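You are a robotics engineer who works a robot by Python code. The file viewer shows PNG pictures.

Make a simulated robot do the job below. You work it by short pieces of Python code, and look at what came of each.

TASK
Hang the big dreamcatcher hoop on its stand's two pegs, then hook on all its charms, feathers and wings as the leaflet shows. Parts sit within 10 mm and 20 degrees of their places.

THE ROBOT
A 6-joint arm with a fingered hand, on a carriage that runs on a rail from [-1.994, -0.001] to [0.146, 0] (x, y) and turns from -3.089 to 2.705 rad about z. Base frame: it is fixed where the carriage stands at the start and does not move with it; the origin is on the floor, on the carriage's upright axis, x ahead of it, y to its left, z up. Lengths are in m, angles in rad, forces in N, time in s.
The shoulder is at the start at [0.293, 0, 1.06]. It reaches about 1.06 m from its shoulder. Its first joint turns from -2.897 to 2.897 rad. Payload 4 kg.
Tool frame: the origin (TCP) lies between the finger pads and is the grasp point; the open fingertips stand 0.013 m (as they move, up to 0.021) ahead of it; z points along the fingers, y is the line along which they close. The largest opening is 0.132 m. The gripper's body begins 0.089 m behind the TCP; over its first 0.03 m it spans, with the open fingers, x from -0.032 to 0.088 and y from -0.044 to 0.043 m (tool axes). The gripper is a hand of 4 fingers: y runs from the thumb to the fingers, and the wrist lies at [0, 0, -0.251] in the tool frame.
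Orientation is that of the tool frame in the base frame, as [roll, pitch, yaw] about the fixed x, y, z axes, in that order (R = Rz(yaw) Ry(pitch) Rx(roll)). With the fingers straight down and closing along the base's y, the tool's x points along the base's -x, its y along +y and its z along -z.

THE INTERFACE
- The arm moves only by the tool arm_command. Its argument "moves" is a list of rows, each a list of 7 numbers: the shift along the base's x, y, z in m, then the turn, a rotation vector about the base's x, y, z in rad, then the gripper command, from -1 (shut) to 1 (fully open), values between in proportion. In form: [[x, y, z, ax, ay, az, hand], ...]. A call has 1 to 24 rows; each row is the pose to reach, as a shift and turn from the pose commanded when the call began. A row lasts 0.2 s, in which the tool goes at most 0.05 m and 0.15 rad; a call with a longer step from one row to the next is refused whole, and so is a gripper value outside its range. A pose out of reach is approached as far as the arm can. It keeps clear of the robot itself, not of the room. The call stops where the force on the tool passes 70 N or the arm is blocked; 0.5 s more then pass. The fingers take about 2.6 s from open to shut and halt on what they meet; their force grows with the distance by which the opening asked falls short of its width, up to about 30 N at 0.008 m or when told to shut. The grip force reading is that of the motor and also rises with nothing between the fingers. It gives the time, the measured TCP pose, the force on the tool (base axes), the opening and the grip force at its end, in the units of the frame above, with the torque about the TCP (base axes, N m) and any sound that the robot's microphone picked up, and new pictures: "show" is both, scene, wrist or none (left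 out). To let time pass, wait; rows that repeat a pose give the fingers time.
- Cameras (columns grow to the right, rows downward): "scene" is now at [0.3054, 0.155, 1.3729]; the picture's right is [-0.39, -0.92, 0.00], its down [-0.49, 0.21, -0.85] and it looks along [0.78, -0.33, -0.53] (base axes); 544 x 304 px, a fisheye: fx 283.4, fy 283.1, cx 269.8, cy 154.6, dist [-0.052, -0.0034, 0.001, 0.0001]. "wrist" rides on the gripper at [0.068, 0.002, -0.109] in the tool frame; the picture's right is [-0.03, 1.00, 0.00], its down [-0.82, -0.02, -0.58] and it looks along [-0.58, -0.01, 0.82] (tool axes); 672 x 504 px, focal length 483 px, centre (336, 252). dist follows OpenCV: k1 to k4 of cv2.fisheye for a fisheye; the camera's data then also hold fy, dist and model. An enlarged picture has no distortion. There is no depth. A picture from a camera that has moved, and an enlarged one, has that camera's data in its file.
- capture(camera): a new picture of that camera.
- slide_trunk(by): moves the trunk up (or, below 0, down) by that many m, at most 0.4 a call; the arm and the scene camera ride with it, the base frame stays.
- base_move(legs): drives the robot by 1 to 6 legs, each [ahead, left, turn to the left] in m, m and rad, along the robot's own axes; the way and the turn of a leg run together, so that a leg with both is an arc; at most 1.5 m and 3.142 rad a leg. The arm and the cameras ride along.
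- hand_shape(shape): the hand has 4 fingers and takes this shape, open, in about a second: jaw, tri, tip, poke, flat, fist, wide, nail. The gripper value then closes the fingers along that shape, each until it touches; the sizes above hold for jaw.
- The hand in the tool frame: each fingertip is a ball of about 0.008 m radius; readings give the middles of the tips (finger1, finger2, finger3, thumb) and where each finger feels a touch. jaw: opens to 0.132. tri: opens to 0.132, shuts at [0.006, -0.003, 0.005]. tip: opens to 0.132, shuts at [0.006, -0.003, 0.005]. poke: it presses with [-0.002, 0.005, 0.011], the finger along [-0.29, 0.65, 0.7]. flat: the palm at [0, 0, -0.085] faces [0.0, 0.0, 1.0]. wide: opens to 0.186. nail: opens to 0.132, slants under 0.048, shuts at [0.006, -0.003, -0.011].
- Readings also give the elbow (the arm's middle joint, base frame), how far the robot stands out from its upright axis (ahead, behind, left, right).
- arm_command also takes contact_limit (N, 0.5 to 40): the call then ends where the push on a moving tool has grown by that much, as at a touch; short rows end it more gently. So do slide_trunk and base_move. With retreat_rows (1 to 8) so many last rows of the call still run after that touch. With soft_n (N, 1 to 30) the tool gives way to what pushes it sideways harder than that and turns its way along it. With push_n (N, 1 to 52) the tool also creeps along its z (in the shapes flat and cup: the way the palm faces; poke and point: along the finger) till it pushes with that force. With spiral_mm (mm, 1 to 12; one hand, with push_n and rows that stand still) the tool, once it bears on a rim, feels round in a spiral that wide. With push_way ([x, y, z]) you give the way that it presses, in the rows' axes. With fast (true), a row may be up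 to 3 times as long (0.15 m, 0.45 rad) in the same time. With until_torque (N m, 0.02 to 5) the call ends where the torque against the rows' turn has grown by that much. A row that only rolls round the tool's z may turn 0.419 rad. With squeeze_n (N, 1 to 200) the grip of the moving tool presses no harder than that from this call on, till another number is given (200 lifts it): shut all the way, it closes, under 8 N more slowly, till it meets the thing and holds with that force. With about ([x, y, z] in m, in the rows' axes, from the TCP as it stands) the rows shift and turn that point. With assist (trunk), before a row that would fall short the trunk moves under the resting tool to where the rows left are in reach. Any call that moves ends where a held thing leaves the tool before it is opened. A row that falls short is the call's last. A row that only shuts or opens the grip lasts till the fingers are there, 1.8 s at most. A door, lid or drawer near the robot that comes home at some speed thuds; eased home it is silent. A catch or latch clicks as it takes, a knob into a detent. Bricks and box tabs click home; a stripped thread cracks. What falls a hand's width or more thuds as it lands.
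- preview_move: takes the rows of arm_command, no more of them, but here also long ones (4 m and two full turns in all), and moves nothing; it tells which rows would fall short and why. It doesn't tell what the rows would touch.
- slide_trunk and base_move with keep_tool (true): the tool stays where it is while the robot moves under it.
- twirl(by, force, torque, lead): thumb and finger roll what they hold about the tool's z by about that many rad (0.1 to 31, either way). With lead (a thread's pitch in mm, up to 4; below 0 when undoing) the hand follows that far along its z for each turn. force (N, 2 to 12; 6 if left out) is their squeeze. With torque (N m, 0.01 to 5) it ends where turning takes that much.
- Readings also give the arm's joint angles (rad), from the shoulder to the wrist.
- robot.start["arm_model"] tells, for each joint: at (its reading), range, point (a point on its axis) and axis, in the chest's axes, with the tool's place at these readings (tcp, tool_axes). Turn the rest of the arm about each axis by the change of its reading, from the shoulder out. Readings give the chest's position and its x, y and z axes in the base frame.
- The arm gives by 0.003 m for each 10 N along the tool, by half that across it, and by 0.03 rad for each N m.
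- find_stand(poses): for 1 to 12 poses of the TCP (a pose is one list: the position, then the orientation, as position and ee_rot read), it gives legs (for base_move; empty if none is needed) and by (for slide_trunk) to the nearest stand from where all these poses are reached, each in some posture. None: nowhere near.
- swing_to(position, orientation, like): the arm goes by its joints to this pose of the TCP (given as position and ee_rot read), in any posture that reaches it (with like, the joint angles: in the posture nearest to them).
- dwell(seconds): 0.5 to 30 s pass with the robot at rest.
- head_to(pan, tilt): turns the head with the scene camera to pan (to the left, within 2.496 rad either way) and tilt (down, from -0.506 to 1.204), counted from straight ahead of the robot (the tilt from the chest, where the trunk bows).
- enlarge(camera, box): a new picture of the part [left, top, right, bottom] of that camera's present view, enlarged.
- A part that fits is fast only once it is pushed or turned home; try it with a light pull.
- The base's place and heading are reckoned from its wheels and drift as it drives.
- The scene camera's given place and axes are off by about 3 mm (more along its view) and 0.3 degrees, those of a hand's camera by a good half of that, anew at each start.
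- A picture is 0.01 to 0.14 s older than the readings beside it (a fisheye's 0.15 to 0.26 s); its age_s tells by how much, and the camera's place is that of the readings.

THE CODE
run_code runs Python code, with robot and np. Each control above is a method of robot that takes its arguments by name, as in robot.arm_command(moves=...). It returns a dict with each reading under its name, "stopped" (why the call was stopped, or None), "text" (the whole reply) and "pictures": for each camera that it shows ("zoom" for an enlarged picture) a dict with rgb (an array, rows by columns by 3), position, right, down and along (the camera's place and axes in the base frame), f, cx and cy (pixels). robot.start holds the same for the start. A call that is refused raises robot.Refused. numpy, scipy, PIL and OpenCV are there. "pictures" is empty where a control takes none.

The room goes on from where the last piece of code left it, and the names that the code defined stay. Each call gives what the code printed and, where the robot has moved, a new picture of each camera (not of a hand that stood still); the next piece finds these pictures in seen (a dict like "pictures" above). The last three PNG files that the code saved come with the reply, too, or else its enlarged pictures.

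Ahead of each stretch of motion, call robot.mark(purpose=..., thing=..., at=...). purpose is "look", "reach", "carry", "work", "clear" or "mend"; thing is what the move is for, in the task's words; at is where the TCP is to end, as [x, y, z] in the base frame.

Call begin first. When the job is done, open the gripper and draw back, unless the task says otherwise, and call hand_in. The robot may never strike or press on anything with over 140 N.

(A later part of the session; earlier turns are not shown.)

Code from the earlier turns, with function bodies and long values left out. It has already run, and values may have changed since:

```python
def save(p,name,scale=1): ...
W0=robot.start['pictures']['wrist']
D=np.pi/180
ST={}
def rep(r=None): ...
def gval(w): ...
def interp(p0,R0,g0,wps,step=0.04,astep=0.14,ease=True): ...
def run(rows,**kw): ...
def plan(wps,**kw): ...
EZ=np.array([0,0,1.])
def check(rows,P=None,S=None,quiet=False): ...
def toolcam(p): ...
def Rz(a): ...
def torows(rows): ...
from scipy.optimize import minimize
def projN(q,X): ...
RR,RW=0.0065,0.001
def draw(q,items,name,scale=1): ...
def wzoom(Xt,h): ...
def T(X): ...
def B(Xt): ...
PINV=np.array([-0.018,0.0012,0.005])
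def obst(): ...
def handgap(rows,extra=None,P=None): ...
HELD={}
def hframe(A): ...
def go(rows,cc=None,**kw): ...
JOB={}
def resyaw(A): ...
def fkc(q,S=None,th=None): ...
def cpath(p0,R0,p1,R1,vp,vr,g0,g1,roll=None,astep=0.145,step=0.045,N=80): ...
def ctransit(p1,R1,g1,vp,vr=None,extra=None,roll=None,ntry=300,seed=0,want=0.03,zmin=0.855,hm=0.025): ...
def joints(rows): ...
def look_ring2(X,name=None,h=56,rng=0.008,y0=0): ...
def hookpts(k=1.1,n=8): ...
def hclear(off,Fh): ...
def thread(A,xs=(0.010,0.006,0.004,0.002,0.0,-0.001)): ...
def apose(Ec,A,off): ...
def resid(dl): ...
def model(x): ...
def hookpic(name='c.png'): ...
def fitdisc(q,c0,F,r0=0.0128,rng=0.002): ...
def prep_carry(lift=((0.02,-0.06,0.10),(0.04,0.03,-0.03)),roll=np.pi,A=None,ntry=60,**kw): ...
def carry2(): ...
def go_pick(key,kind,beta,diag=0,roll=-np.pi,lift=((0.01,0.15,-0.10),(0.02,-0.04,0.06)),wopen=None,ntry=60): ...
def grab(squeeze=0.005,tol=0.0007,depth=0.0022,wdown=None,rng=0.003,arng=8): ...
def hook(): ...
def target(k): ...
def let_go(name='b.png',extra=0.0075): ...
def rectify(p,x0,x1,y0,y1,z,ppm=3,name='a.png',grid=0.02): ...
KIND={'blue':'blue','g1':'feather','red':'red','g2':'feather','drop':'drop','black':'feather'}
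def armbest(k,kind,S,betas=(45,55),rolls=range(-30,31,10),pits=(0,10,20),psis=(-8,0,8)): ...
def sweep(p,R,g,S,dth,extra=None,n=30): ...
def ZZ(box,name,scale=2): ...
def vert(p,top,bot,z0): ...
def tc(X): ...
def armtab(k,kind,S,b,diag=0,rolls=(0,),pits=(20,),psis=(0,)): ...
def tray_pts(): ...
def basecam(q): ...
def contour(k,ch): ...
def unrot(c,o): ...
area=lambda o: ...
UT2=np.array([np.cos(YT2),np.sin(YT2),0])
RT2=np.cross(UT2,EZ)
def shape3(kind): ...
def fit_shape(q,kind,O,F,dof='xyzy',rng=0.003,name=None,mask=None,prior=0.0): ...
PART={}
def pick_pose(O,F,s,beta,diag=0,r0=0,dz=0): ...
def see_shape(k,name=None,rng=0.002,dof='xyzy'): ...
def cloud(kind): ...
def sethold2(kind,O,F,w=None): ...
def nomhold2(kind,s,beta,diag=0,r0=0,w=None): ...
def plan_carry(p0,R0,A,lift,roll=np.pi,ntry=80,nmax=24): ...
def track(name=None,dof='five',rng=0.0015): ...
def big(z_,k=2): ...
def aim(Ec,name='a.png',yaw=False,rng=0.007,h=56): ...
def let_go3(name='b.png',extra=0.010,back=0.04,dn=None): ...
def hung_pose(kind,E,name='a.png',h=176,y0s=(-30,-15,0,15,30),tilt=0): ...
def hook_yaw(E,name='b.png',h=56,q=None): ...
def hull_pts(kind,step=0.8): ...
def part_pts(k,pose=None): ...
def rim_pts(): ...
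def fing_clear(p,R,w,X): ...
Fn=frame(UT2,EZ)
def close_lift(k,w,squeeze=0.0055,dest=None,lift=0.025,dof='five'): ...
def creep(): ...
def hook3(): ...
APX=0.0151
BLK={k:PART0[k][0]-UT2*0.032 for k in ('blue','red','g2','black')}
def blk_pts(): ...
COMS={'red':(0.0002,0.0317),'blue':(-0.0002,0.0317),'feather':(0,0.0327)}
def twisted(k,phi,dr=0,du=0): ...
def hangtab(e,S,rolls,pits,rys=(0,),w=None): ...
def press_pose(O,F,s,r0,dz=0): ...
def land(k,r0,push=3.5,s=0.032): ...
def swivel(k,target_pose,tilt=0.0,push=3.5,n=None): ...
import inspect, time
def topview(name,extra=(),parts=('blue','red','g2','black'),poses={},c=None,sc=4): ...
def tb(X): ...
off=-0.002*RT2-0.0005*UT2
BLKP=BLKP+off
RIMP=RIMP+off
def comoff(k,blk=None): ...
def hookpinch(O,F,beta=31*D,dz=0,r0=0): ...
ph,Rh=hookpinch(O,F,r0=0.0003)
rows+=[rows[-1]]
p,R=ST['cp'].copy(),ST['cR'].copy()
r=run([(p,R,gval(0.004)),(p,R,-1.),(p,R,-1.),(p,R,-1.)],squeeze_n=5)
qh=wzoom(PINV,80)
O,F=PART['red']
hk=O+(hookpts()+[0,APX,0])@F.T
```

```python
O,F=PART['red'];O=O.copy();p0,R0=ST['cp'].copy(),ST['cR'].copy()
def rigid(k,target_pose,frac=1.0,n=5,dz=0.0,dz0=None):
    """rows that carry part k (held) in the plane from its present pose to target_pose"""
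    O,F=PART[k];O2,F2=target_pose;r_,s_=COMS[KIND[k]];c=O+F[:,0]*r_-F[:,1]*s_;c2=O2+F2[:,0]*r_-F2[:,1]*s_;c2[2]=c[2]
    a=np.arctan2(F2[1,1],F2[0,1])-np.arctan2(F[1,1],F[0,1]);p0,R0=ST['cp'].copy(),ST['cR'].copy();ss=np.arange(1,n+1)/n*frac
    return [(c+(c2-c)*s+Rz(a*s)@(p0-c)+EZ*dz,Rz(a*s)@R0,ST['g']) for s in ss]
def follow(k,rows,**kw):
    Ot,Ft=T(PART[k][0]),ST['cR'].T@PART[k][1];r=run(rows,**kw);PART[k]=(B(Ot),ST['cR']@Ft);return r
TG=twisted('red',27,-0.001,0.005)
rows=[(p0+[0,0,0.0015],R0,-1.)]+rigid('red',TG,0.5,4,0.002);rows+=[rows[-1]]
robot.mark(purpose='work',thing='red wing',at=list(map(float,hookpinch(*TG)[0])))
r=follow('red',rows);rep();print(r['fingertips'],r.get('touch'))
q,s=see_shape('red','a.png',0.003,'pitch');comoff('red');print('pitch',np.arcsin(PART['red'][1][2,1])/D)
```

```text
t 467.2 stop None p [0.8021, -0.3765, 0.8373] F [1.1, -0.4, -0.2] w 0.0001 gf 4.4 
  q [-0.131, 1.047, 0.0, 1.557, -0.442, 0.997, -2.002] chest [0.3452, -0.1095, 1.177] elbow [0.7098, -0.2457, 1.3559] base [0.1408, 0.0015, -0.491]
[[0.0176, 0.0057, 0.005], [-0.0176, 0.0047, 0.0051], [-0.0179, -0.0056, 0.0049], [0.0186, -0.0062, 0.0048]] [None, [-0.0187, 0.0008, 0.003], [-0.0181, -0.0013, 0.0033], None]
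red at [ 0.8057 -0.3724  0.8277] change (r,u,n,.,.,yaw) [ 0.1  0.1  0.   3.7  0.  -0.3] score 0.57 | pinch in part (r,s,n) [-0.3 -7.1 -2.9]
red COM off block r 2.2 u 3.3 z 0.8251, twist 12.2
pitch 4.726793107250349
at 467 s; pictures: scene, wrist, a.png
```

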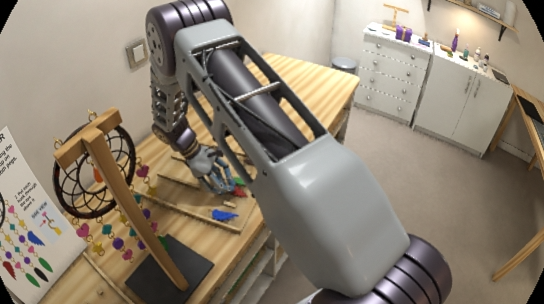

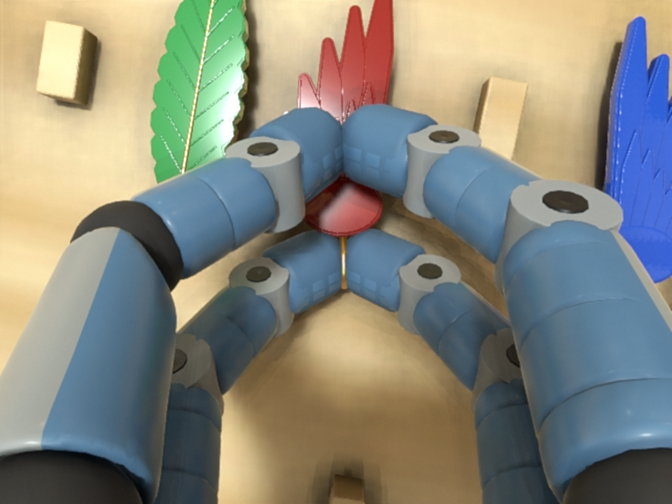

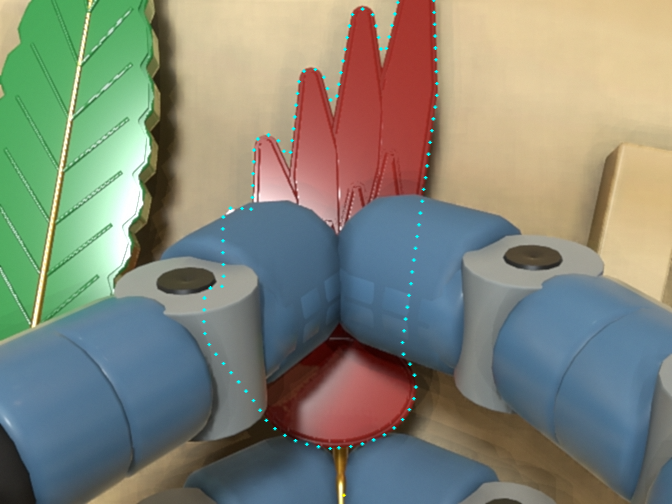

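```python
O,F=PART['red'];yaw=np.arctan2(F[1,1],F[0,1]);q,s=see_shape('red',None,0.001,'plane')
rows=rigid('red',TG,1.0,4,0.0);rows+=[(rows[-1][0]-[0,0,0.0025],rows[-1][1],-1.)]*2
r=follow('red',rows);rep();print(r['fingertips'],r.get('touch'))
O,F=PART['red'];yw=np.arctan2(F[1,1],F[0,1]);PART['red']=(np.r_[O[:2],0.8226],Rz(yw-11.1*D)@Fn)
q,s=see_shape('red','a.png',0.003,'xyzy');comoff('red')
q,s=see_shape('g2','b.png',0.003,'plane');comoff('g2')
O,F=PART['red'];p,R=pick_pose(O,F,0.0205,31*D,3*D,0.0039,0.0005);print(fing_clear(p,R,0.038,part_pts('g2')))
```

```text
red at [ 0.8057 -0.3724  0.8277] change (r,u,n,.,.,yaw) [-0.  0.  0.  0.  0.  0.] score 0.56 | pinch in part (r,s,n) [-0.2 -7.1 -2.9]
t 468.4 stop None p [0.7993, -0.3668, 0.8343] F [0.0, -0.7, 0.3] w 0.0001 gf 4.7 
  q [-0.182, 1.009, 0.0, 1.672, -0.586, 0.881, -2.065] chest [0.3452, -0.1095, 1.177] elbow [0.7093, -0.2235, 1.3689] base [0.1408, 0.0016, -0.491]
[[0.0176, 0.0057, 0.005], [-0.0176, 0.0047, 0.0051], [-0.0179, -0.0056, 0.0049], [0.0186, -0.0062, 0.0048]] [None, [-0.0198, 0.0009, 0.0039], [-0.0181, -0.0013, 0.0027], None]
red at [ 0.8024 -0.3617  0.8219] change (r,u,n,.,.,yaw) [-0.1  0.1 -0.7  0.   0.   0.5] score 0.54 | pinch in part (r,s,n) [ 0.2 -7.3  1. ]
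red COM off block r -1.0 u 4.9 z 0.8219, twist 27.5
g2 at [ 0.8121 -0.4222  0.8226] change (r,u,n,.,.,yaw) [ 0.6 -1.   0.   0.   0.  -0.2] score 0.56 | pinch in part (r,s,n) [-64.5  -8.5   0.3]
g2 COM off block r 0.5 u -1.9 z 0.8226, twist -0.2
[43.5492 51.9415  5.5213  7.0644]
at 468 s; pictures: scene, wrist, a.png, b.png
```

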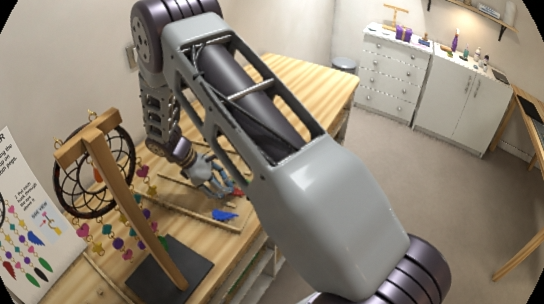

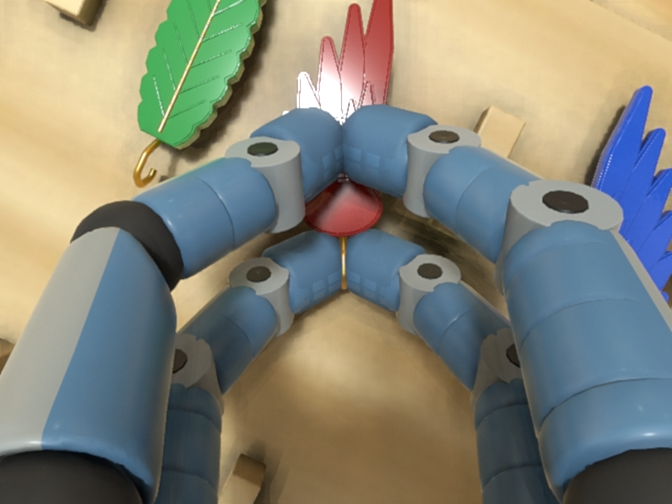

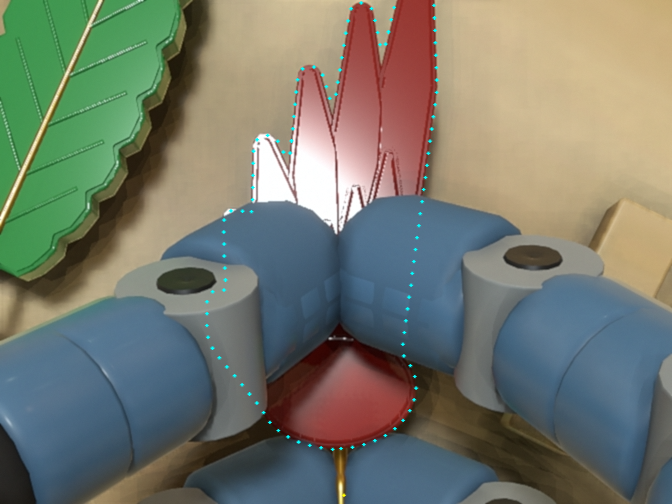

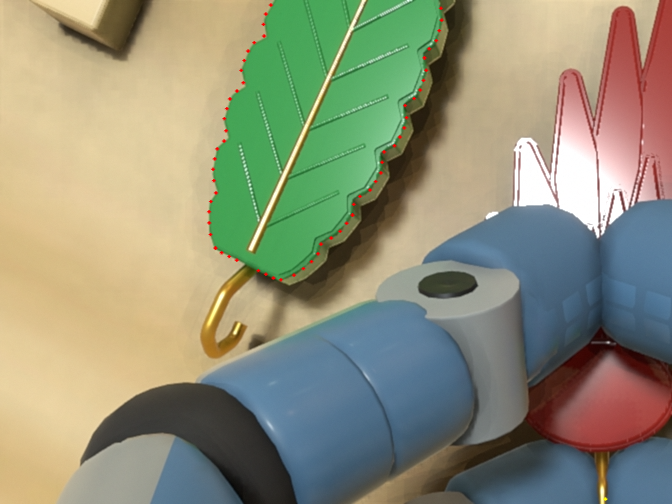

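```python
p0,R0=ST['cp'].copy(),ST['cR'].copy();O,F=PART['red'];O=np.r_[O[:2],0.8224];PART['red']=(O,F)
pg,Rg=pick_pose(O,F,0.0205,31*D,0*D,0.0039,0.0)
pa=pick_pose(O,F,-0.010,31*D,0,0.0039,0.005)[0]
rows=[(p0,R0,gval(0.006)),(p0+F[:,1]*0.001,R0,gval(0.014)),(p0*0.6+pa*0.4+F[:,1]*0.001,R0,gval(0.023)),(p0*0.2+pa*0.8,R0,gval(0.032)),(pa,R0,gval(0.040))]
rows+=interp(*rows[-1],[(pg+[0,0,0.005],Rg,gval(0.040),0.008)]);rows+=[rows[-1]]
for nm,X in (('red',part_pts('red')[:-20]),('g2',part_pts('g2')),('blue',part_pts('blue')),('blocks',BLKP)):
    print(nm,[round(float(fing_clear(p,R,(g+1)*0.066,X).min()),1) for p,R,g in rows])
print(torows(rows)[0])
```

```text
red [1.4, 4.2, 7.8, 9.8, 12.6, 8.0, 5.2, 4.4, 3.6, 3.6]
g2 [24.7, 22.4, 20.1, 18.1, 16.9, 14.1, 12.5, 12.0, 7.1, 7.1]
blue [26.6, 23.2, 21.2, 19.6, 17.4, 19.3, 21.7, 24.1, 26.6, 26.6]
blocks [8.4, 6.1, 5.4, 4.8, 4.5, 0.2, 0.7, 2.7, 5.1, 5.1]
[0.0, 0.0, 0.0, 0.0, 0.0, 0.0, -0.9090909090909091]
at 468 s; pictures: none, as the robot has not moved
```

```python
pa=pick_pose(O,F,-0.006,31*D,0,0.0039,0.009)[0]
rows=[(p0,R0,gval(0.006)),(p0+F[:,1]*0.001,R0,gval(0.014)),(p0*0.6+pa*0.4+F[:,1]*0.002,R0,gval(0.023)),(p0*0.2+pa*0.8+F[:,1]*0.001,R0,gval(0.032)),(pa,R0,gval(0.039))]
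pb=pick_pose(O,F,0.012,31*D,0,0.0039,0.009)[0]
rows+=interp(*rows[-1],[(pb,Rg,gval(0.039),0.01),(pg+[0,0,0.006],Rg,gval(0.039),0.006)]);rows+=[rows[-1]]
for nm,X in (('red',part_pts('red')[:-20]),('g2',part_pts('g2')),('blue',part_pts('blue')),('blocks',BLKP)):
    print(nm,[round(float(fing_clear(p,R,(g+1)*0.066,X).min()),1) for p,R,g in rows])
HELD['name']='red wing';robot.mark(purpose='reach',thing='red wing',at=list(map(float,pg)))
r=run(rows);rep();print(r['fingertips'],r.get('touch'))
q,s=see_shape('red','a.png',0.003,'xyzy');comoff('red')
```

```text
red [1.4, 4.2, 7.3, 8.7, 10.4, 6.4, 5.1, 4.0, 3.3, 3.3]
g2 [24.7, 22.4, 20.8, 19.5, 18.9, 16.8, 14.6, 11.0, 7.6, 7.6]
blue [26.6, 23.2, 22.1, 21.8, 21.2, 23.7, 26.4, 26.9, 27.5, 27.5]
blocks [8.4, 6.1, 5.7, 5.4, 5.4, 4.1, 5.9, 5.9, 6.1, 6.1]
t 471.2 stop None p [0.78, -0.3861, 0.8408] F [-0.9, -0.7, 0.3] w 0.0381 gf 0.0 
  q [-0.138, 0.983, 0.0, 1.721, -0.63, 0.848, -2.072] chest [0.3452, -0.1095, 1.177] elbow [0.6966, -0.2344, 1.378] base [0.1408, 0.0015, -0.491]
[[0.018, 0.0265, 0.0051], [-0.0179, 0.0283, 0.0049], [-0.0178, -0.0269, 0.0044], [0.0179, -0.0266, 0.0052]] None
red at [ 0.8021 -0.3621  0.8239] change (r,u,n,.,.,yaw) [ 0.1 -0.4  1.5  0.   0.  -0.1] score 0.81 | pinch in part (r,s,n) [ 3.7 20.   4.5]
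red COM off block r -0.6 u 4.5 z 0.8239, twist 27.4
at 471 s; pictures: scene, wrist, a.png
```

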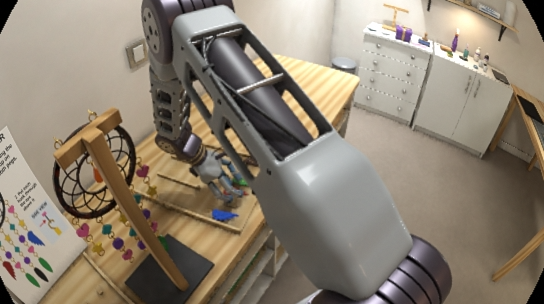

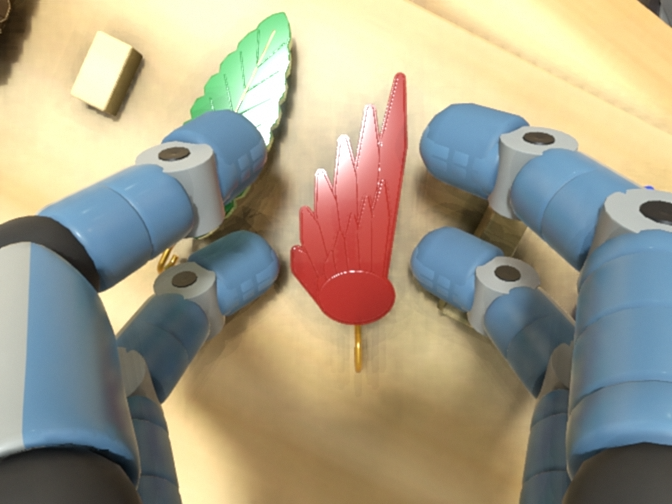

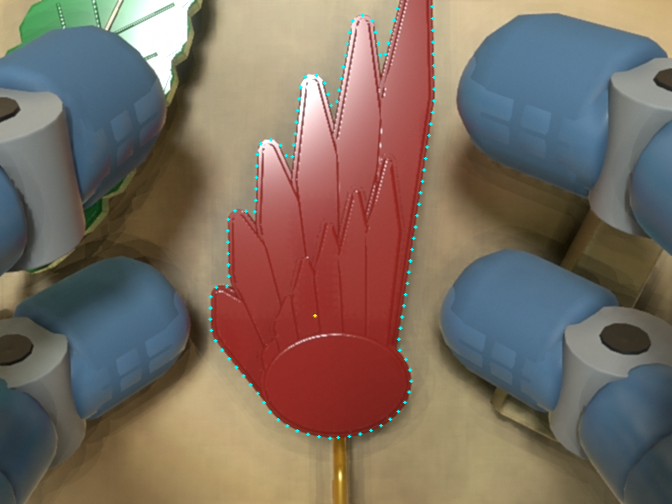

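```python
print(ST['cp'],ST['p'])
nomhold2('red',0.0205,31*D,3*D,0.0039,0.033)
hangtab('b1',ST['S'],rolls=(-10,0,5,10,20),pits=(10,15,20,25,30),rys=(-6,0))
```

```text
[ 0.7795 -0.3864  0.842 ] [ 0.78   -0.3861  0.8408]
b1 arm/fingers/body mm; rows roll, cols pitch (10, 15, 20, 25, 30) res yaw (-6, 0)
  -10   3/ 2.9/ 7  -5/ 0.5/ 7 |  13/ 4.5/ 7   7/ 1.8/ 7 |  19/ 6.5/ 7  12/ 3.4/ 7 |  20/ 8.2/ 7  13/ 5.3/ 7 |  19/ 9.7/ 7  13/ 7.0/ 7
    0  13/-2.0/ 7   2/-4.0/ 7 |  22/-0.4/ 7  14/-2.8/ 7 |  28/ 1.6/ 7  19/-1.3/ 7 |  29/ 3.8/ 7  21/ 0.7/ 7 |  29/ 6.2/ 7  21/ 3.0/ 7
    5  16/-5.0/ 7   6/-6.9/ 6 |  27/-2.5/ 7  17/-5.7/ 6 |  33/ 0.1/ 7  23/-3.2/ 6 |  34/ 2.7/ 7  25/-0.5/ 7 |  34/ 5.3/ 7  26/ 2.1/ 7
   10  18/-5.4/ 4  10/-7.1/ 4 |  30/-2.7/ 4  21/-5.5/ 3 |  38/ 0.1/ 5  28/-3.2/ 3 |  40/ 2.7/ 7  30/-0.8/ 5 |  40/ 5.2/ 7  31/ 1.6/ 6
   20  23/-4.5/ 1  15/-8.1/ 1 |  35/-1.9/ 1  28/-6.3/ 0 |  47/ 0.5/ 3  38/-3.7/ 1 |  47/ 2.7/ 5  41/-1.0/ 2 |  40/ 4.9/ 6  40/ 1.7/ 4
at 471 s; pictures: none, as the robot has not moved
```

```python
O,F=PART['red'];O=np.r_[O[:2],0.8233];pg,Rg=pick_pose(O,F,0.021,31*D,3*D,0.0037,0.0)
target('b1');nomhold2('red',0.021,31*D,3*D,0.0037,0.033)
A=(-5-resyaw((0,27,2)),27,2);print(A)
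rows,cc,hh=plan_carry(pg+[0,0,0.025],Rg,A,[[0.03,0.02,0.10],[0.09,-0.07,-0.03]],roll=np.pi,ntry=80)
print(joints(rows)[::3].round(2));print(hh.round(3));print(cc[:,:4].min(1).round(3))
print(fing_clear(pg,Rg,0.039,part_pts('g2')),fing_clear(pg,Rg,0.039,BLKP),fing_clear(pg,Rg,0.039,part_pts('red')))
```

```text
(np.float64(-5.480203467937571), 27, 2)
27 rows; arm gaps [0.0589 0.0622 0.037  0.0641] bend 0.90..1.39 reach 0.651 hand gap mid 0.031 ends 0.048 0.012 via [[0.02, 0.18, 0.11], [0.06, -0.16, -0.11]]
[[-0.14  0.94  0.    1.72 -0.56  0.9  -1.96  0.  ]
 [-0.17  0.91  0.    1.72 -0.48  0.95 -1.57  0.  ]
 [-0.23  0.87  0.    1.7  -0.39  1.02 -1.17  0.  ]
 [-0.27  0.87  0.    1.64 -0.31  1.1  -0.77  0.  ]
 [-0.3   0.88  0.    1.56 -0.25  1.18 -0.37  0.  ]
 [-0.32  0.9   0.    1.49 -0.19  1.26  0.03  0.  ]
 [-0.34  0.89  0.    1.46 -0.14  1.31  0.45  0.  ]
 [-0.37  0.85  0.    1.48 -0.08  1.35  0.89  0.  ]
 [-0.4   0.8   0.    1.52 -0.03  1.37  1.32  0.  ]]
[0.048 0.052 0.057 0.064 0.071 0.078 0.081 0.063 0.048 0.039 0.038 0.044 0.055 0.069 0.083 0.076 0.071 0.067 0.065 0.054 0.045 0.04  0.036 0.031
 0.025 0.015 0.012]
[0.081 0.08  0.079 0.078 0.073 0.068 0.063 0.059 0.056 0.054 0.052 0.05  0.049 0.048 0.046 0.045 0.045 0.044 0.044 0.044 0.045 0.044 0.041 0.039
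 0.038 0.037 0.037]
[44.0916 51.9354  4.5503  8.1233] [15.9081  2.1408  9.5599 14.3373] [ 9.7616  3.3563  2.8827 15.8018]
at 471 s; pictures: none, as the robot has not moved
```

```python
best=None
for lift in ([[0.0,0.0,0.08],[0.08,-0.03,-0.03]],[[0.03,0.04,0.08],[0.07,-0.06,-0.05]],[[0.05,0.05,0.10],[0.08,0.0,-0.02]]):
    rows,cc,hh=plan_carry(pg+[0,0,0.025],Rg,A,lift,roll=np.pi,ntry=50,nmax=27)
    L=sum(np.linalg.norm(a[0]-b[0]) for a,b in zip(rows[1:],rows[:-1]));print('L',L,np.array([r_[0] for r_ in rows[::4]]).round(3).tolist(),hh.round(3)[-8:])
    if best is None or L<best[0]: best=(L,rows,cc,hh)
JOB['rows']=best[1]
```

```text
27 rows; arm gaps [0.0509 0.0611 0.0352 0.0641] bend 0.90..1.39 reach 0.657 hand gap mid 0.030 ends 0.048 0.012 via [[0.0, 0.14, 0.08], [0.09, -0.07, -0.09]]
L 0.3097309787477002 [[0.778, -0.383, 0.864], [0.784, -0.348, 0.885], [0.807, -0.297, 0.912], [0.842, -0.25, 0.933], [0.869, -0.211, 0.954], [0.869, -0.178, 0.979], [0.849, -0.154, 1.004]] [0.05  0.047 0.042 0.035 0.03  0.025 0.015 0.012]
27 rows; arm gaps [0.0474 0.0512 0.0343 0.0641] bend 0.90..1.39 reach 0.662 hand gap mid 0.030 ends 0.048 0.012 via [[0.06, 0.14, 0.09], [0.08, -0.09, -0.09]]
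L 0.30977264366472945 [[0.78, -0.383, 0.864], [0.798, -0.347, 0.887], [0.829, -0.298, 0.914], [0.861, -0.255, 0.933], [0.877, -0.219, 0.952], [0.869, -0.184, 0.977], [0.849, -0.156, 1.003]] [0.054 0.049 0.044 0.036 0.03  0.025 0.015 0.012]
27 rows; arm gaps [0.0532 0.0661 0.0357 0.0641] bend 0.90..1.41 reach 0.670 hand gap mid 0.026 ends 0.049 0.012 via [[0.03, 0.16, 0.14], [0.12, -0.02, -0.03]]
L 0.32791301432910824 [[0.779, -0.382, 0.866], [0.791, -0.339, 0.901], [0.822, -0.277, 0.944], [0.862, -0.221, 0.974], [0.886, -0.182, 0.988], [0.878, -0.16, 0.998], [0.851, -0.151, 1.007]] [0.054 0.05  0.043 0.037 0.03  0.023 0.015 0.012]
at 471 s; pictures: none, as the robot has not moved
```

```python
rows=plan([(pg,Rg,ST['g'],0.003)]);rows+=[rows[-1]]
r=run(rows);rep();print(r['fingertips'],r.get('touch'))
q,s=see_shape('red','a.png',0.002,'xyzy');comoff('red')
```

```text
t 472.0 stop None p [0.7798, -0.3865, 0.8356] F [1.0, 0.1, 0.2] w 0.0381 gf 0.0 
  q [-0.133, 1.0, 0.0, 1.7, -0.602, 0.864, -2.056] chest [0.3453, -0.1095, 1.177] elbow [0.6985, -0.2404, 1.3755] base [0.1408, 0.0015, -0.491]
[[0.018, 0.0265, 0.0051], [-0.0179, 0.0283, 0.0049], [-0.0178, -0.0269, 0.0044], [0.0179, -0.0266, 0.0052]] None
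red at [ 0.8014 -0.3623  0.8235] change (r,u,n,.,.,yaw) [-0.5 -0.6 -0.4  0.   0.  -0.3] score 0.79 | pinch in part (r,s,n) [ 4.2 20.4 -0.2]
red COM off block r -0.8 u 3.8 z 0.8235, twist 27.1
at 472 s; pictures: scene, wrist, a.png
```

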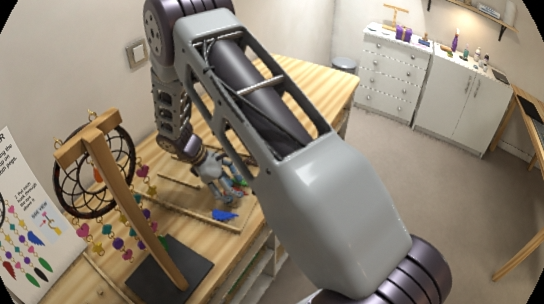

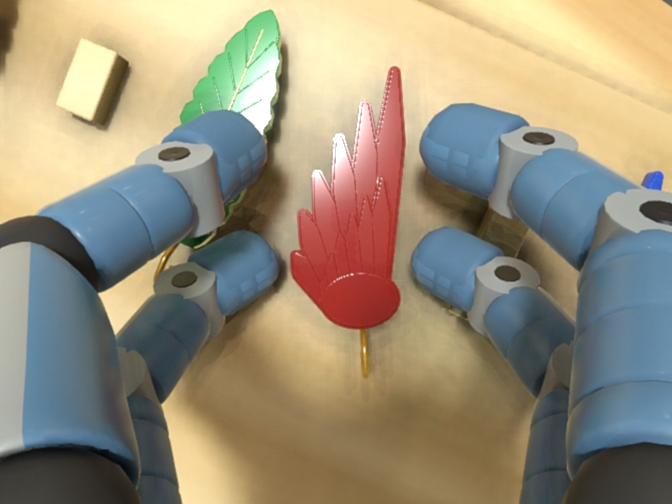

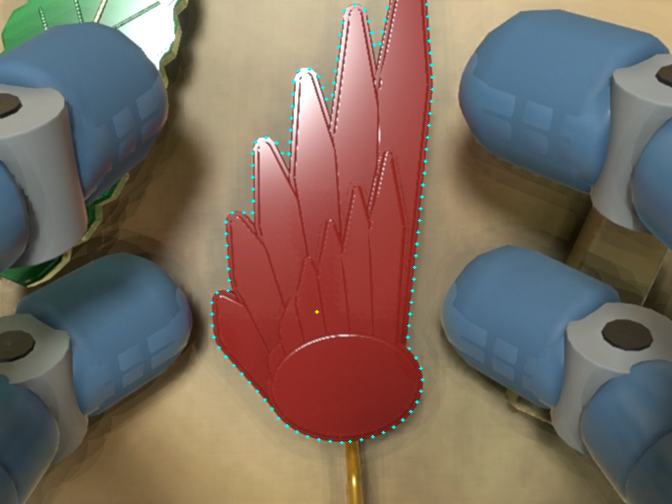

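```python
ok=close_lift('red',0.033);print(ok);rep()
```

```text
[None, [-0.0178, 0.0159, 0.0057], [-0.0178, -0.0164, 0.0059], None] [0.0209, 0.0228, -0.023, -0.0224] 0.0
red at [ 0.8015 -0.3627  0.8235] change (r,u,n,.,.,yaw) [ 0.3 -0.2  0.   0.   0.  -0.1] score 0.73 | pinch in part (r,s,n) [ 3.8 20.1 -0.2]
[None, [-0.0177, 0.0162, 0.0051], [-0.0183, -0.017, 0.0061], None]
held: change [ 0.3  0.1 -0.6  6.7  0.  -0.8] score 0.79 | pinch (r,s,n) [ 3.5 20.2 -0.1] beta 37.7
True
t 474.8 stop None p [0.7779, -0.3864, 0.8598] F [0.5, -0.8, 0.4] w 0.0281 gf 0.1 
  q [-0.131, 0.948, 0.0, 1.721, -0.588, 0.887, -2.079] chest [0.3452, -0.1095, 1.177] elbow [0.6906, -0.2378, 1.3905] base [0.1408, 0.0015, -0.491]
at 475 s; pictures: scene, wrist, a.png, c.png
```

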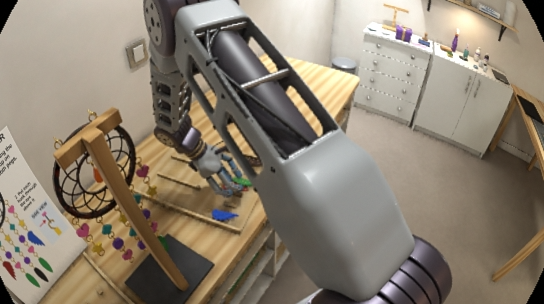

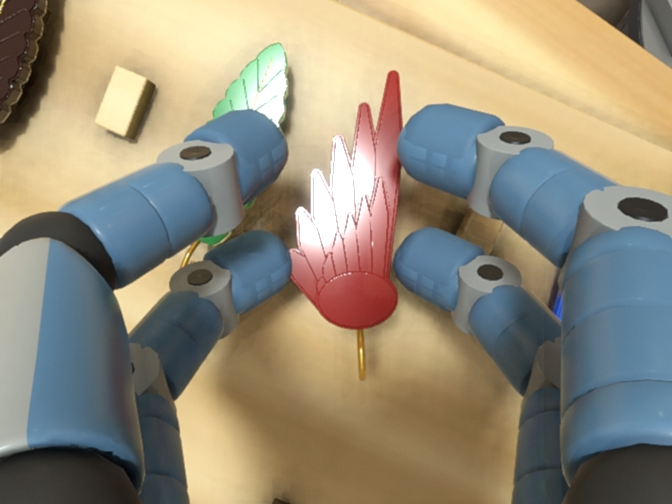

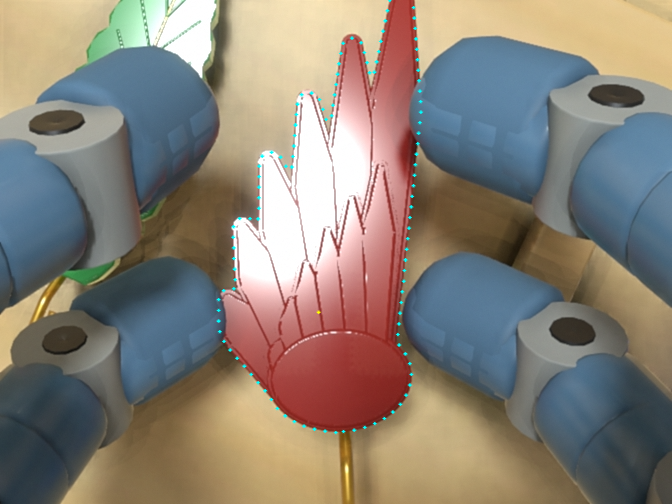

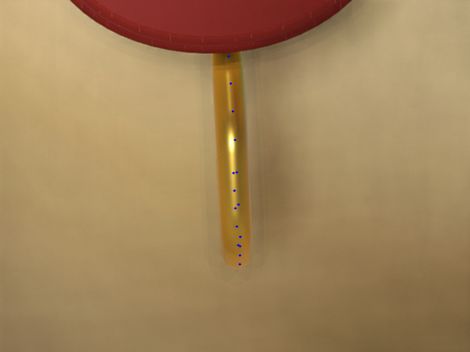

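```python
x,s=track('a.png');time.sleep(1.5);x,s=track('a.png');print(robot.capture(camera='wrist')['text'][:200])
```

```text
held: change [-0.  -0.   0.1  1.1  0.  -0.1] score 0.78 | pinch (r,s,n) [ 3.5 20.2 -0.3] beta 38.9
held: change [-0.   0.  -0.2 -1.4  0.   0.1] score 0.78 | pinch (r,s,n) [ 3.5 20.3 -0. ] beta 37.5
taken
at 475 s; pictures: a.png
```

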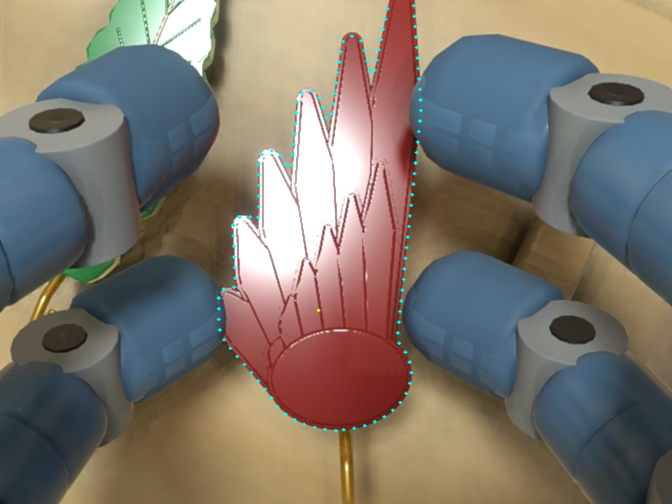

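```python
hangtab('b1',ST['S'],rolls=(-5,0,5,10),pits=(15,20,24,28),rys=(-8,-4))
```

```text
b1 arm/fingers/body mm; rows roll, cols pitch (15, 20, 24, 28) res yaw (-8, -4)
   -5  26/ 2.7/ 7  20/ 0.7/ 7 |  26/ 4.4/ 7  21/ 2.7/ 7 |  25/ 5.9/ 7  20/ 4.0/ 7 |  23/ 7.4/ 7  18/ 5.5/ 7
    0  32/ 0.0/ 7  25/-1.6/ 7 |  32/ 2.2/ 7  26/ 0.2/ 7 |  31/ 4.0/ 7  26/ 2.0/ 7 |  30/ 5.9/ 7  24/ 3.8/ 7
    5  38/-1.7/ 7  31/-3.8/ 7 |  39/ 0.9/ 7  32/-1.2/ 7 |  37/ 3.0/ 7  32/ 0.8/ 7 |  30/ 5.0/ 7  30/ 2.9/ 7
   10  44/-1.7/ 4  37/-3.7/ 3 |  42/ 0.9/ 6  39/-1.1/ 5 |  37/ 2.9/ 7  36/ 0.8/ 6 |  31/ 4.9/ 7  30/ 2.7/ 7
at 475 s; pictures: none, as the robot has not moved
```

```python
A=(-6-resyaw((0,26,2)),26,2)
rows,cc,hh=plan_carry(ST['cp'].copy(),ST['cR'].copy(),A,[[0.0,0.14,0.08],[0.09,-0.07,-0.09]],roll=np.pi,ntry=20,nmax=27)
print(joints(rows)[[0,-1]].round(2),hh.round(3)[-8:]);assert cc[:,:4].min()>0.022 and hh.min()>0.008
carry2()
```

```text
27 rows; arm gaps [0.0638 0.0749 0.0374 0.0522] bend 0.89..1.27 reach 0.641 hand gap mid 0.028 ends 0.046 0.012 via [[0.0, 0.14, 0.08], [0.09, -0.07, -0.09]]
[[-0.13  0.94  0.    1.72 -0.56  0.89 -1.96  0.  ]
 [-0.4   0.73  0.    1.61  0.02  1.27  1.59  0.  ]] [0.045 0.043 0.04  0.033 0.028 0.024 0.015 0.012]
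t 481.2 stop None p [0.8435, -0.1511, 1.0086] F [0.1, -0.1, -0.1] w 0.028 gf 0.2 
  q [-0.4, 0.73, 0.0, 1.607, 0.017, 1.265, 1.59] chest [0.3453, -0.1095, 1.177] elbow [0.6573, -0.1374, 1.4648] base [0.1408, 0.0015, -0.491]
[None, [-0.0185, 0.0157, 0.006], [-0.018, -0.0161, 0.0056], None]
held: change [-0.2  0.2  0.3 -1.8  0.   1.1] score 0.79 | pinch (r,s,n) [ 3.8 20.5 -0.2] beta 35.7
hook shift 0.2 0.2 -0.9 eye [ 0.7897 -0.1485  1.0457] vs exp [-0.0023  0.0014  0.0014] scores 0.84 1.25 | apex-eye (r,u,n) [-0.0024 -0.0075  0.0166]
at 481 s; pictures: scene, wrist, b.png
```

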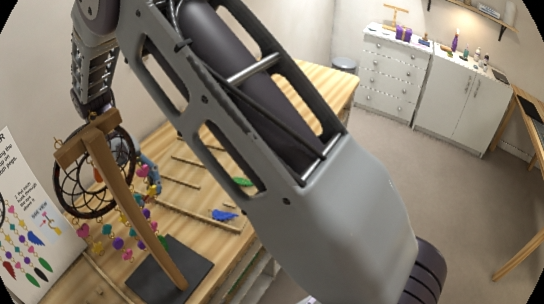

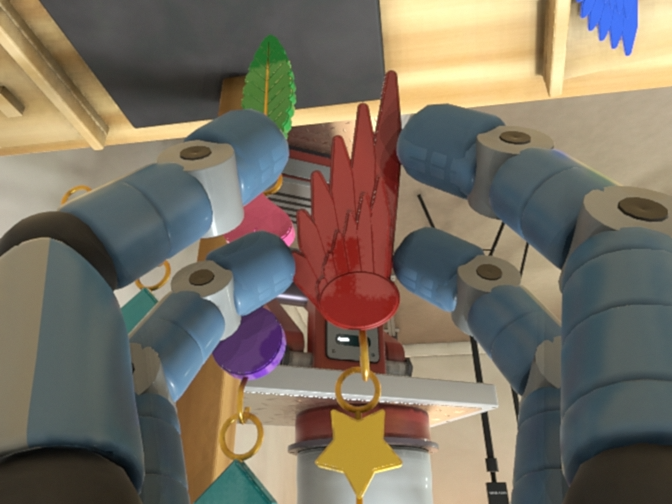

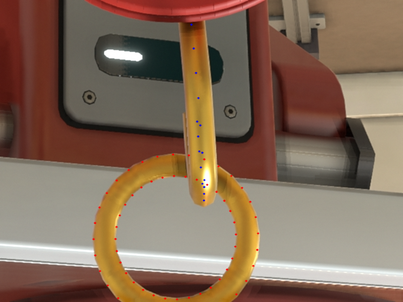

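```python
robot.mark(purpose='carry',thing='red wing',at=list(map(float,apose(JOB['E'],JOB['Ai'],[-0.002,0,-0.004])[0])))
ok=hook3();print(ok);rep()
```

```text
held: change [ 0.2 -0.  -0.2  2.7  0.  -0.7] score 0.78 | pinch (r,s,n) [ 3.5 20.5 -0.2] beta 38.3
hook shift 0.2 0.0 1.6 eye [ 0.7891 -0.1486  1.045 ] vs exp [-0.0005 -0.0001 -0.0006] scores 0.91 1.25 | apex-eye (r,u,n) [0.0014 0.0014 0.0115]
held: change [-0.4  0.2  0.2  0.2  0.   0.8] score 0.79 | pinch (r,s,n) [ 4.1 20.7 -0.4] beta 38.5
hook shift 0.0 0.2 0.4 eye [ 0.7789 -0.1468  1.0443] vs exp [-0.0103  0.0018 -0.0007] scores 0.76 1.19 | apex-eye (r,u,n) [-0.0024 -0.0038  0.0059]
False
t 484.3 stop None p [0.8215, -0.1469, 1.0077] F [-0.8, 0.2, -0.9] w 0.0283 gf 0.0 
  q [-0.4, 0.682, 0.0, 1.707, 0.019, 1.194, 1.593] chest [0.3452, -0.1095, 1.177] elbow [0.6422, -0.1356, 1.4805] base [0.1408, 0.0015, -0.491]
at 484 s; pictures: scene, wrist, b.png, c.png
```

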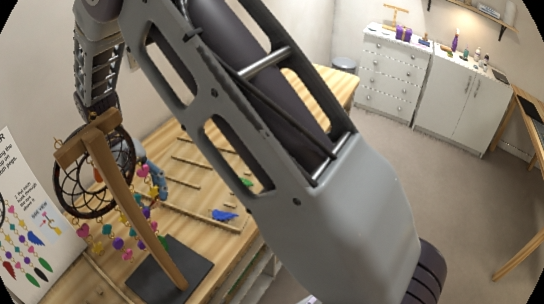

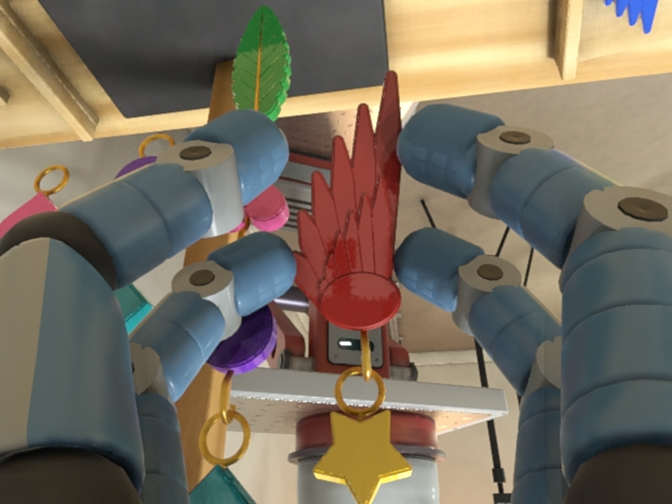

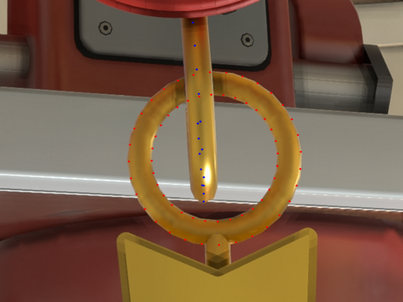

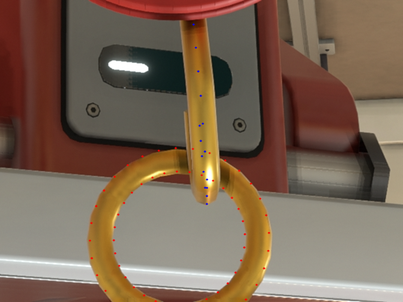

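```python
q=wzoom(HELD['apex']-HELD['F'][:,1]*0.003,28);save(q,'a.png')
z=robot.enlarge(camera='scene',box=[95,130,205,230])['pictures']['zoom'];save(z,'b.png',2)
print(JOB['E1'],JOB['E'],B(HELD['apex']))
```

```text
[ 0.7891 -0.1486  1.045 ] [ 0.7789 -0.1468  1.0443] [ 0.7856 -0.1497  1.0433]
at 484 s; pictures: a.png, b.png
```

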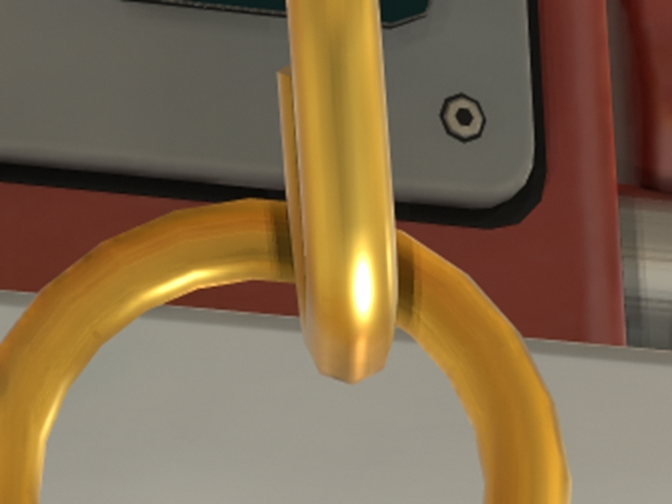

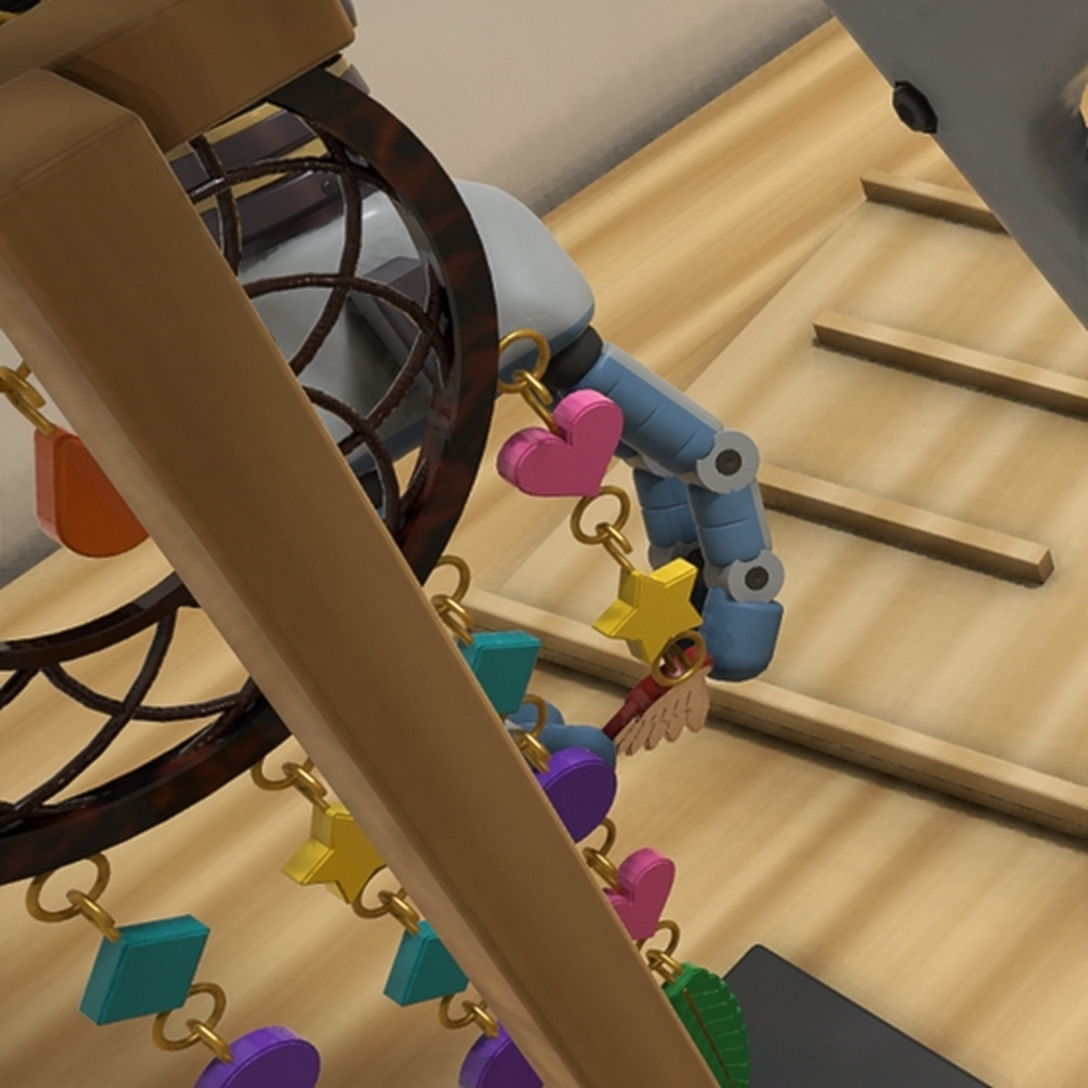

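```python
A=JOB['Ai']; Fh,nn=hframe(A); print(thread(A,xs=(0.008,0.003,0.0005,-0.0015))*1e3)
los=HELD['F'].T@(HELD['apex']-toolcam(W0)['position']);los/=np.linalg.norm(los);print('line of sight (r,u,n)',los)
def pathclear(Wp,A,errs=(-3,-1.5,0,1.5,3)):
    Fh,nn=hframe(A);Wp=np.array(Wp,float)
    for e in errs:
        o=[]
        for a,b in zip(Wp[:-1],Wp[1:]): o.append(min(hclear(Fh@(v+los*e)*1e-3,Fh) for v in np.linspace(a,b,8))*1e3)
        print(e,np.round(o,1))
WP=[(0,3.4,13.5),(0,4.4,9),(0,4.6,5.5),(0,3.6,2.8),(0,1.8,1.3),(0,-1.8,1.5)]
pathclear(WP,A)
```

```text
[[ 8.     -0.2798  4.5784  5.3621]
 [ 3.     -0.236   4.7419  1.4743]
 [ 0.5    -0.1916  4.1111  0.4363]
 [-1.5    -0.0664  3.3974  1.1411]]
line of sight (r,u,n) [-0.0271  0.2079 -0.9778]
-3 [4.8 2.6 2.  0.4 0.4]
-1.5 [ 3.7  1.6  0.9 -1.  -1.1]
0 [ 2.6  0.5  0.1 -1.1 -1.7]
1.5 [ 1.5 -0.6 -0.7  0.2 -0.2]
3 [ 0.4 -1.3 -1.3  0.8  1.1]
at 484 s; pictures: none, as the robot has not moved
```

```python
print(RR)
def robust(A,xs=(0.009,0.006,0.004,0.002,0.0005,-0.001,-0.0025),err=0.002,quiet=False):
    Fh,n=hframe(A);ls=HELD['F'].T@(HELD['apex']-toolcam(W0)['position']);ls=Fh@ls/np.linalg.norm(ls);tip=hookpts()[-8:]@Fh.T;y0=-(tip.mean(0)[1:])*0.7;y=y0.copy();out=[]
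    for x in xs:
        c=lambda v:min(hclear(np.r_[x,v*1e-3]+ls*e,Fh) for e in (-err,-err/2,0,err/2,err))
        f=lambda v:-min(c(v),0.003)*1e3+0.02*np.sum((v-y*1e3)**2)
        v=minimize(f,y*1e3,method='Nelder-Mead',options=dict(initial_simplex=y*1e3+np.array([[0,0],[.5,0],[0,.5]]))).x;y=v*1e-3;out.append(np.r_[x,y,c(v)])
    return np.array(out)
for pt_ in (26,20,15,10,5,0):
    A=np.array([-7-resyaw((0,pt_,-4)),pt_,-4])*D;W=robust(A);print(pt_,'nominal %.2f'%(thread(A,xs=(0.006,0.004,0.003,0.002,0.001,0.0005,0,-0.001,-0.002))[:,3].min()*1e3),'robust',(W[:,3]*1e3).round(1),'z',(W[:,2]*1e3).round(1))
hangtab('b1',ST['S'],rolls=(-12,-8,-4,0),pits=(8,12,16),rys=(-14,-11,-8))
```

```text
0.0065
26 nominal 0.46 robust [4.2 2.3 0.9 0.5 0.5 0.5 0.7] z [4.6 5.5 5.  4.5 4.1 3.7 3.3]
20 nominal 0.68 robust [3.5 2.  0.9 0.6 0.6 0.7 0.9] z [4.4 5.4 4.7 4.2 4.  3.7 2.6]
15 nominal 0.96 robust [3.  1.9 1.  0.6 0.6 0.9 1.4] z [4.2 5.2 4.4 4.  3.9 3.5 0.5]
10 nominal 1.23 robust [3.  1.9 1.1 0.6 0.8 0.9 0.9] z [4.6 4.9 4.1 3.8 3.7 2.8 1.2]
5 nominal 1.54 robust [3.  1.9 1.1 0.6 0.9 1.2 0.2] z [4.6 4.5 3.9 3.6 3.5 1.7 1.4]
0 nominal 1.88 robust [ 3.   1.9  1.1  0.7  0.9  1.1 -0.4] z [4.4 4.1 3.7 3.4 2.7 1.3 1.4]
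b1 arm/fingers/body mm; rows roll, cols pitch (8, 12, 16) res yaw (-14, -11, -8)
  -12  23/ 4.8/ 7  18/ 4.1/ 7  14/ 3.4/ 7 |  25/ 6.8/ 7  20/ 5.7/ 7  16/ 4.5/ 7 |  25/ 8.6/ 7  20/ 7.2/ 7  17/ 5.8/ 7
   -8  28/ 3.8/ 7  23/ 2.5/ 7  18/ 1.1/ 7 |  30/ 5.5/ 7  25/ 4.0/ 7  20/ 2.6/ 7 |  30/ 7.2/ 7  25/ 5.7/ 7  21/ 4.2/ 7
   -4  32/ 2.4/ 7  28/ 1.0/ 7  22/-0.6/ 7 |  35/ 3.7/ 7  29/ 2.6/ 7  24/ 1.3/ 7 |  34/ 5.2/ 7  30/ 4.0/ 7  25/ 2.8/ 7
    0  35/ 0.0/ 7  32/-1.1/ 7  27/-1.9/ 7 |  40/ 1.7/ 7  34/ 0.4/ 7  29/-0.8/ 7 |  40/ 3.5/ 7  35/ 2.1/ 7  30/ 0.7/ 7
at 484 s; pictures: none, as the robot has not moved
```

```python
def mkA(ry,pt_,ro): return np.array([ry-resyaw((0,pt_,ro)),pt_,ro])*D
JOB['Ai']=mkA(-10,14,-5);JOB['Ar']=mkA(-5,22,-2);E_=JOB['E1'].copy();g=ST['g']
W=robust(JOB['Ai']);print((W*1e3).round(1))
a0=B(HELD['apex'])-E_;A0=mkA(-6,26,2)
rows=[(*apose(E_,A0*(1-s)+JOB['Ai']*s,a0*(1-t)+np.r_[0.011,W[0,1],W[0,2]]*t),g) for s,t in ((0,0.2),(0.1,0.45),(0.3,0.7),(0.55,0.9),(0.8,1),(1,1),(1,1))]
cc=check(rows,obst());print(handgap(rows).round(4))
robot.mark(purpose='mend',thing='red wing',at=list(map(float,rows[-1][0])))
r=go(rows,cc);rep();time.sleep(1.5)
q,JOB['E']=aim(E_,'b.png',rng=0.005)
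```

```text
[[ 9.  -0.1  4.3  3. ]
 [ 6.  -0.2  5.2  1.9]
 [ 4.  -0.2  4.4  1. ]
 [ 2.  -0.   3.9  0.6]
 [ 0.5  0.2  3.9  0.7]
 [-1.  -0.4  3.4  0.9]
 [-2.5 -0.7  1.   1.2]]
7 rows; gaps upper/elbow/fore/hand [0.0754 0.0887 0.0284 0.0299] bend 1.21..1.47 reach 0.637
[0.0023 0.0051 0.0077 0.0094 0.0097 0.0091 0.0091]
t 486.0 stop None p [0.8261, -0.1535, 1.0051] F [0.0, 0.3, 0.3] w 0.028 gf 0.1 
  q [-0.412, 0.819, 0.0, 1.524, -0.024, 1.457, 1.754] chest [0.3452, -0.1095, 1.177] elbow [0.6823, -0.137, 1.4358] base [0.1408, 0.0015, -0.491]
held: change [ 0.1 -0.3 -0.1 -2.4  0.  -0.5] score 0.71 | pinch (r,s,n) [ 3.9 20.3 -0.2] beta 36.1
hook shift 0.3 -0.3 -1.8 eye [ 0.7878 -0.1472  1.0452] vs exp [-0.0013  0.0014  0.0002] scores 0.92 1.24 | apex-eye (r,u,n) [0.0011 0.0002 0.0113]
at 486 s; pictures: scene, wrist, b.png
```

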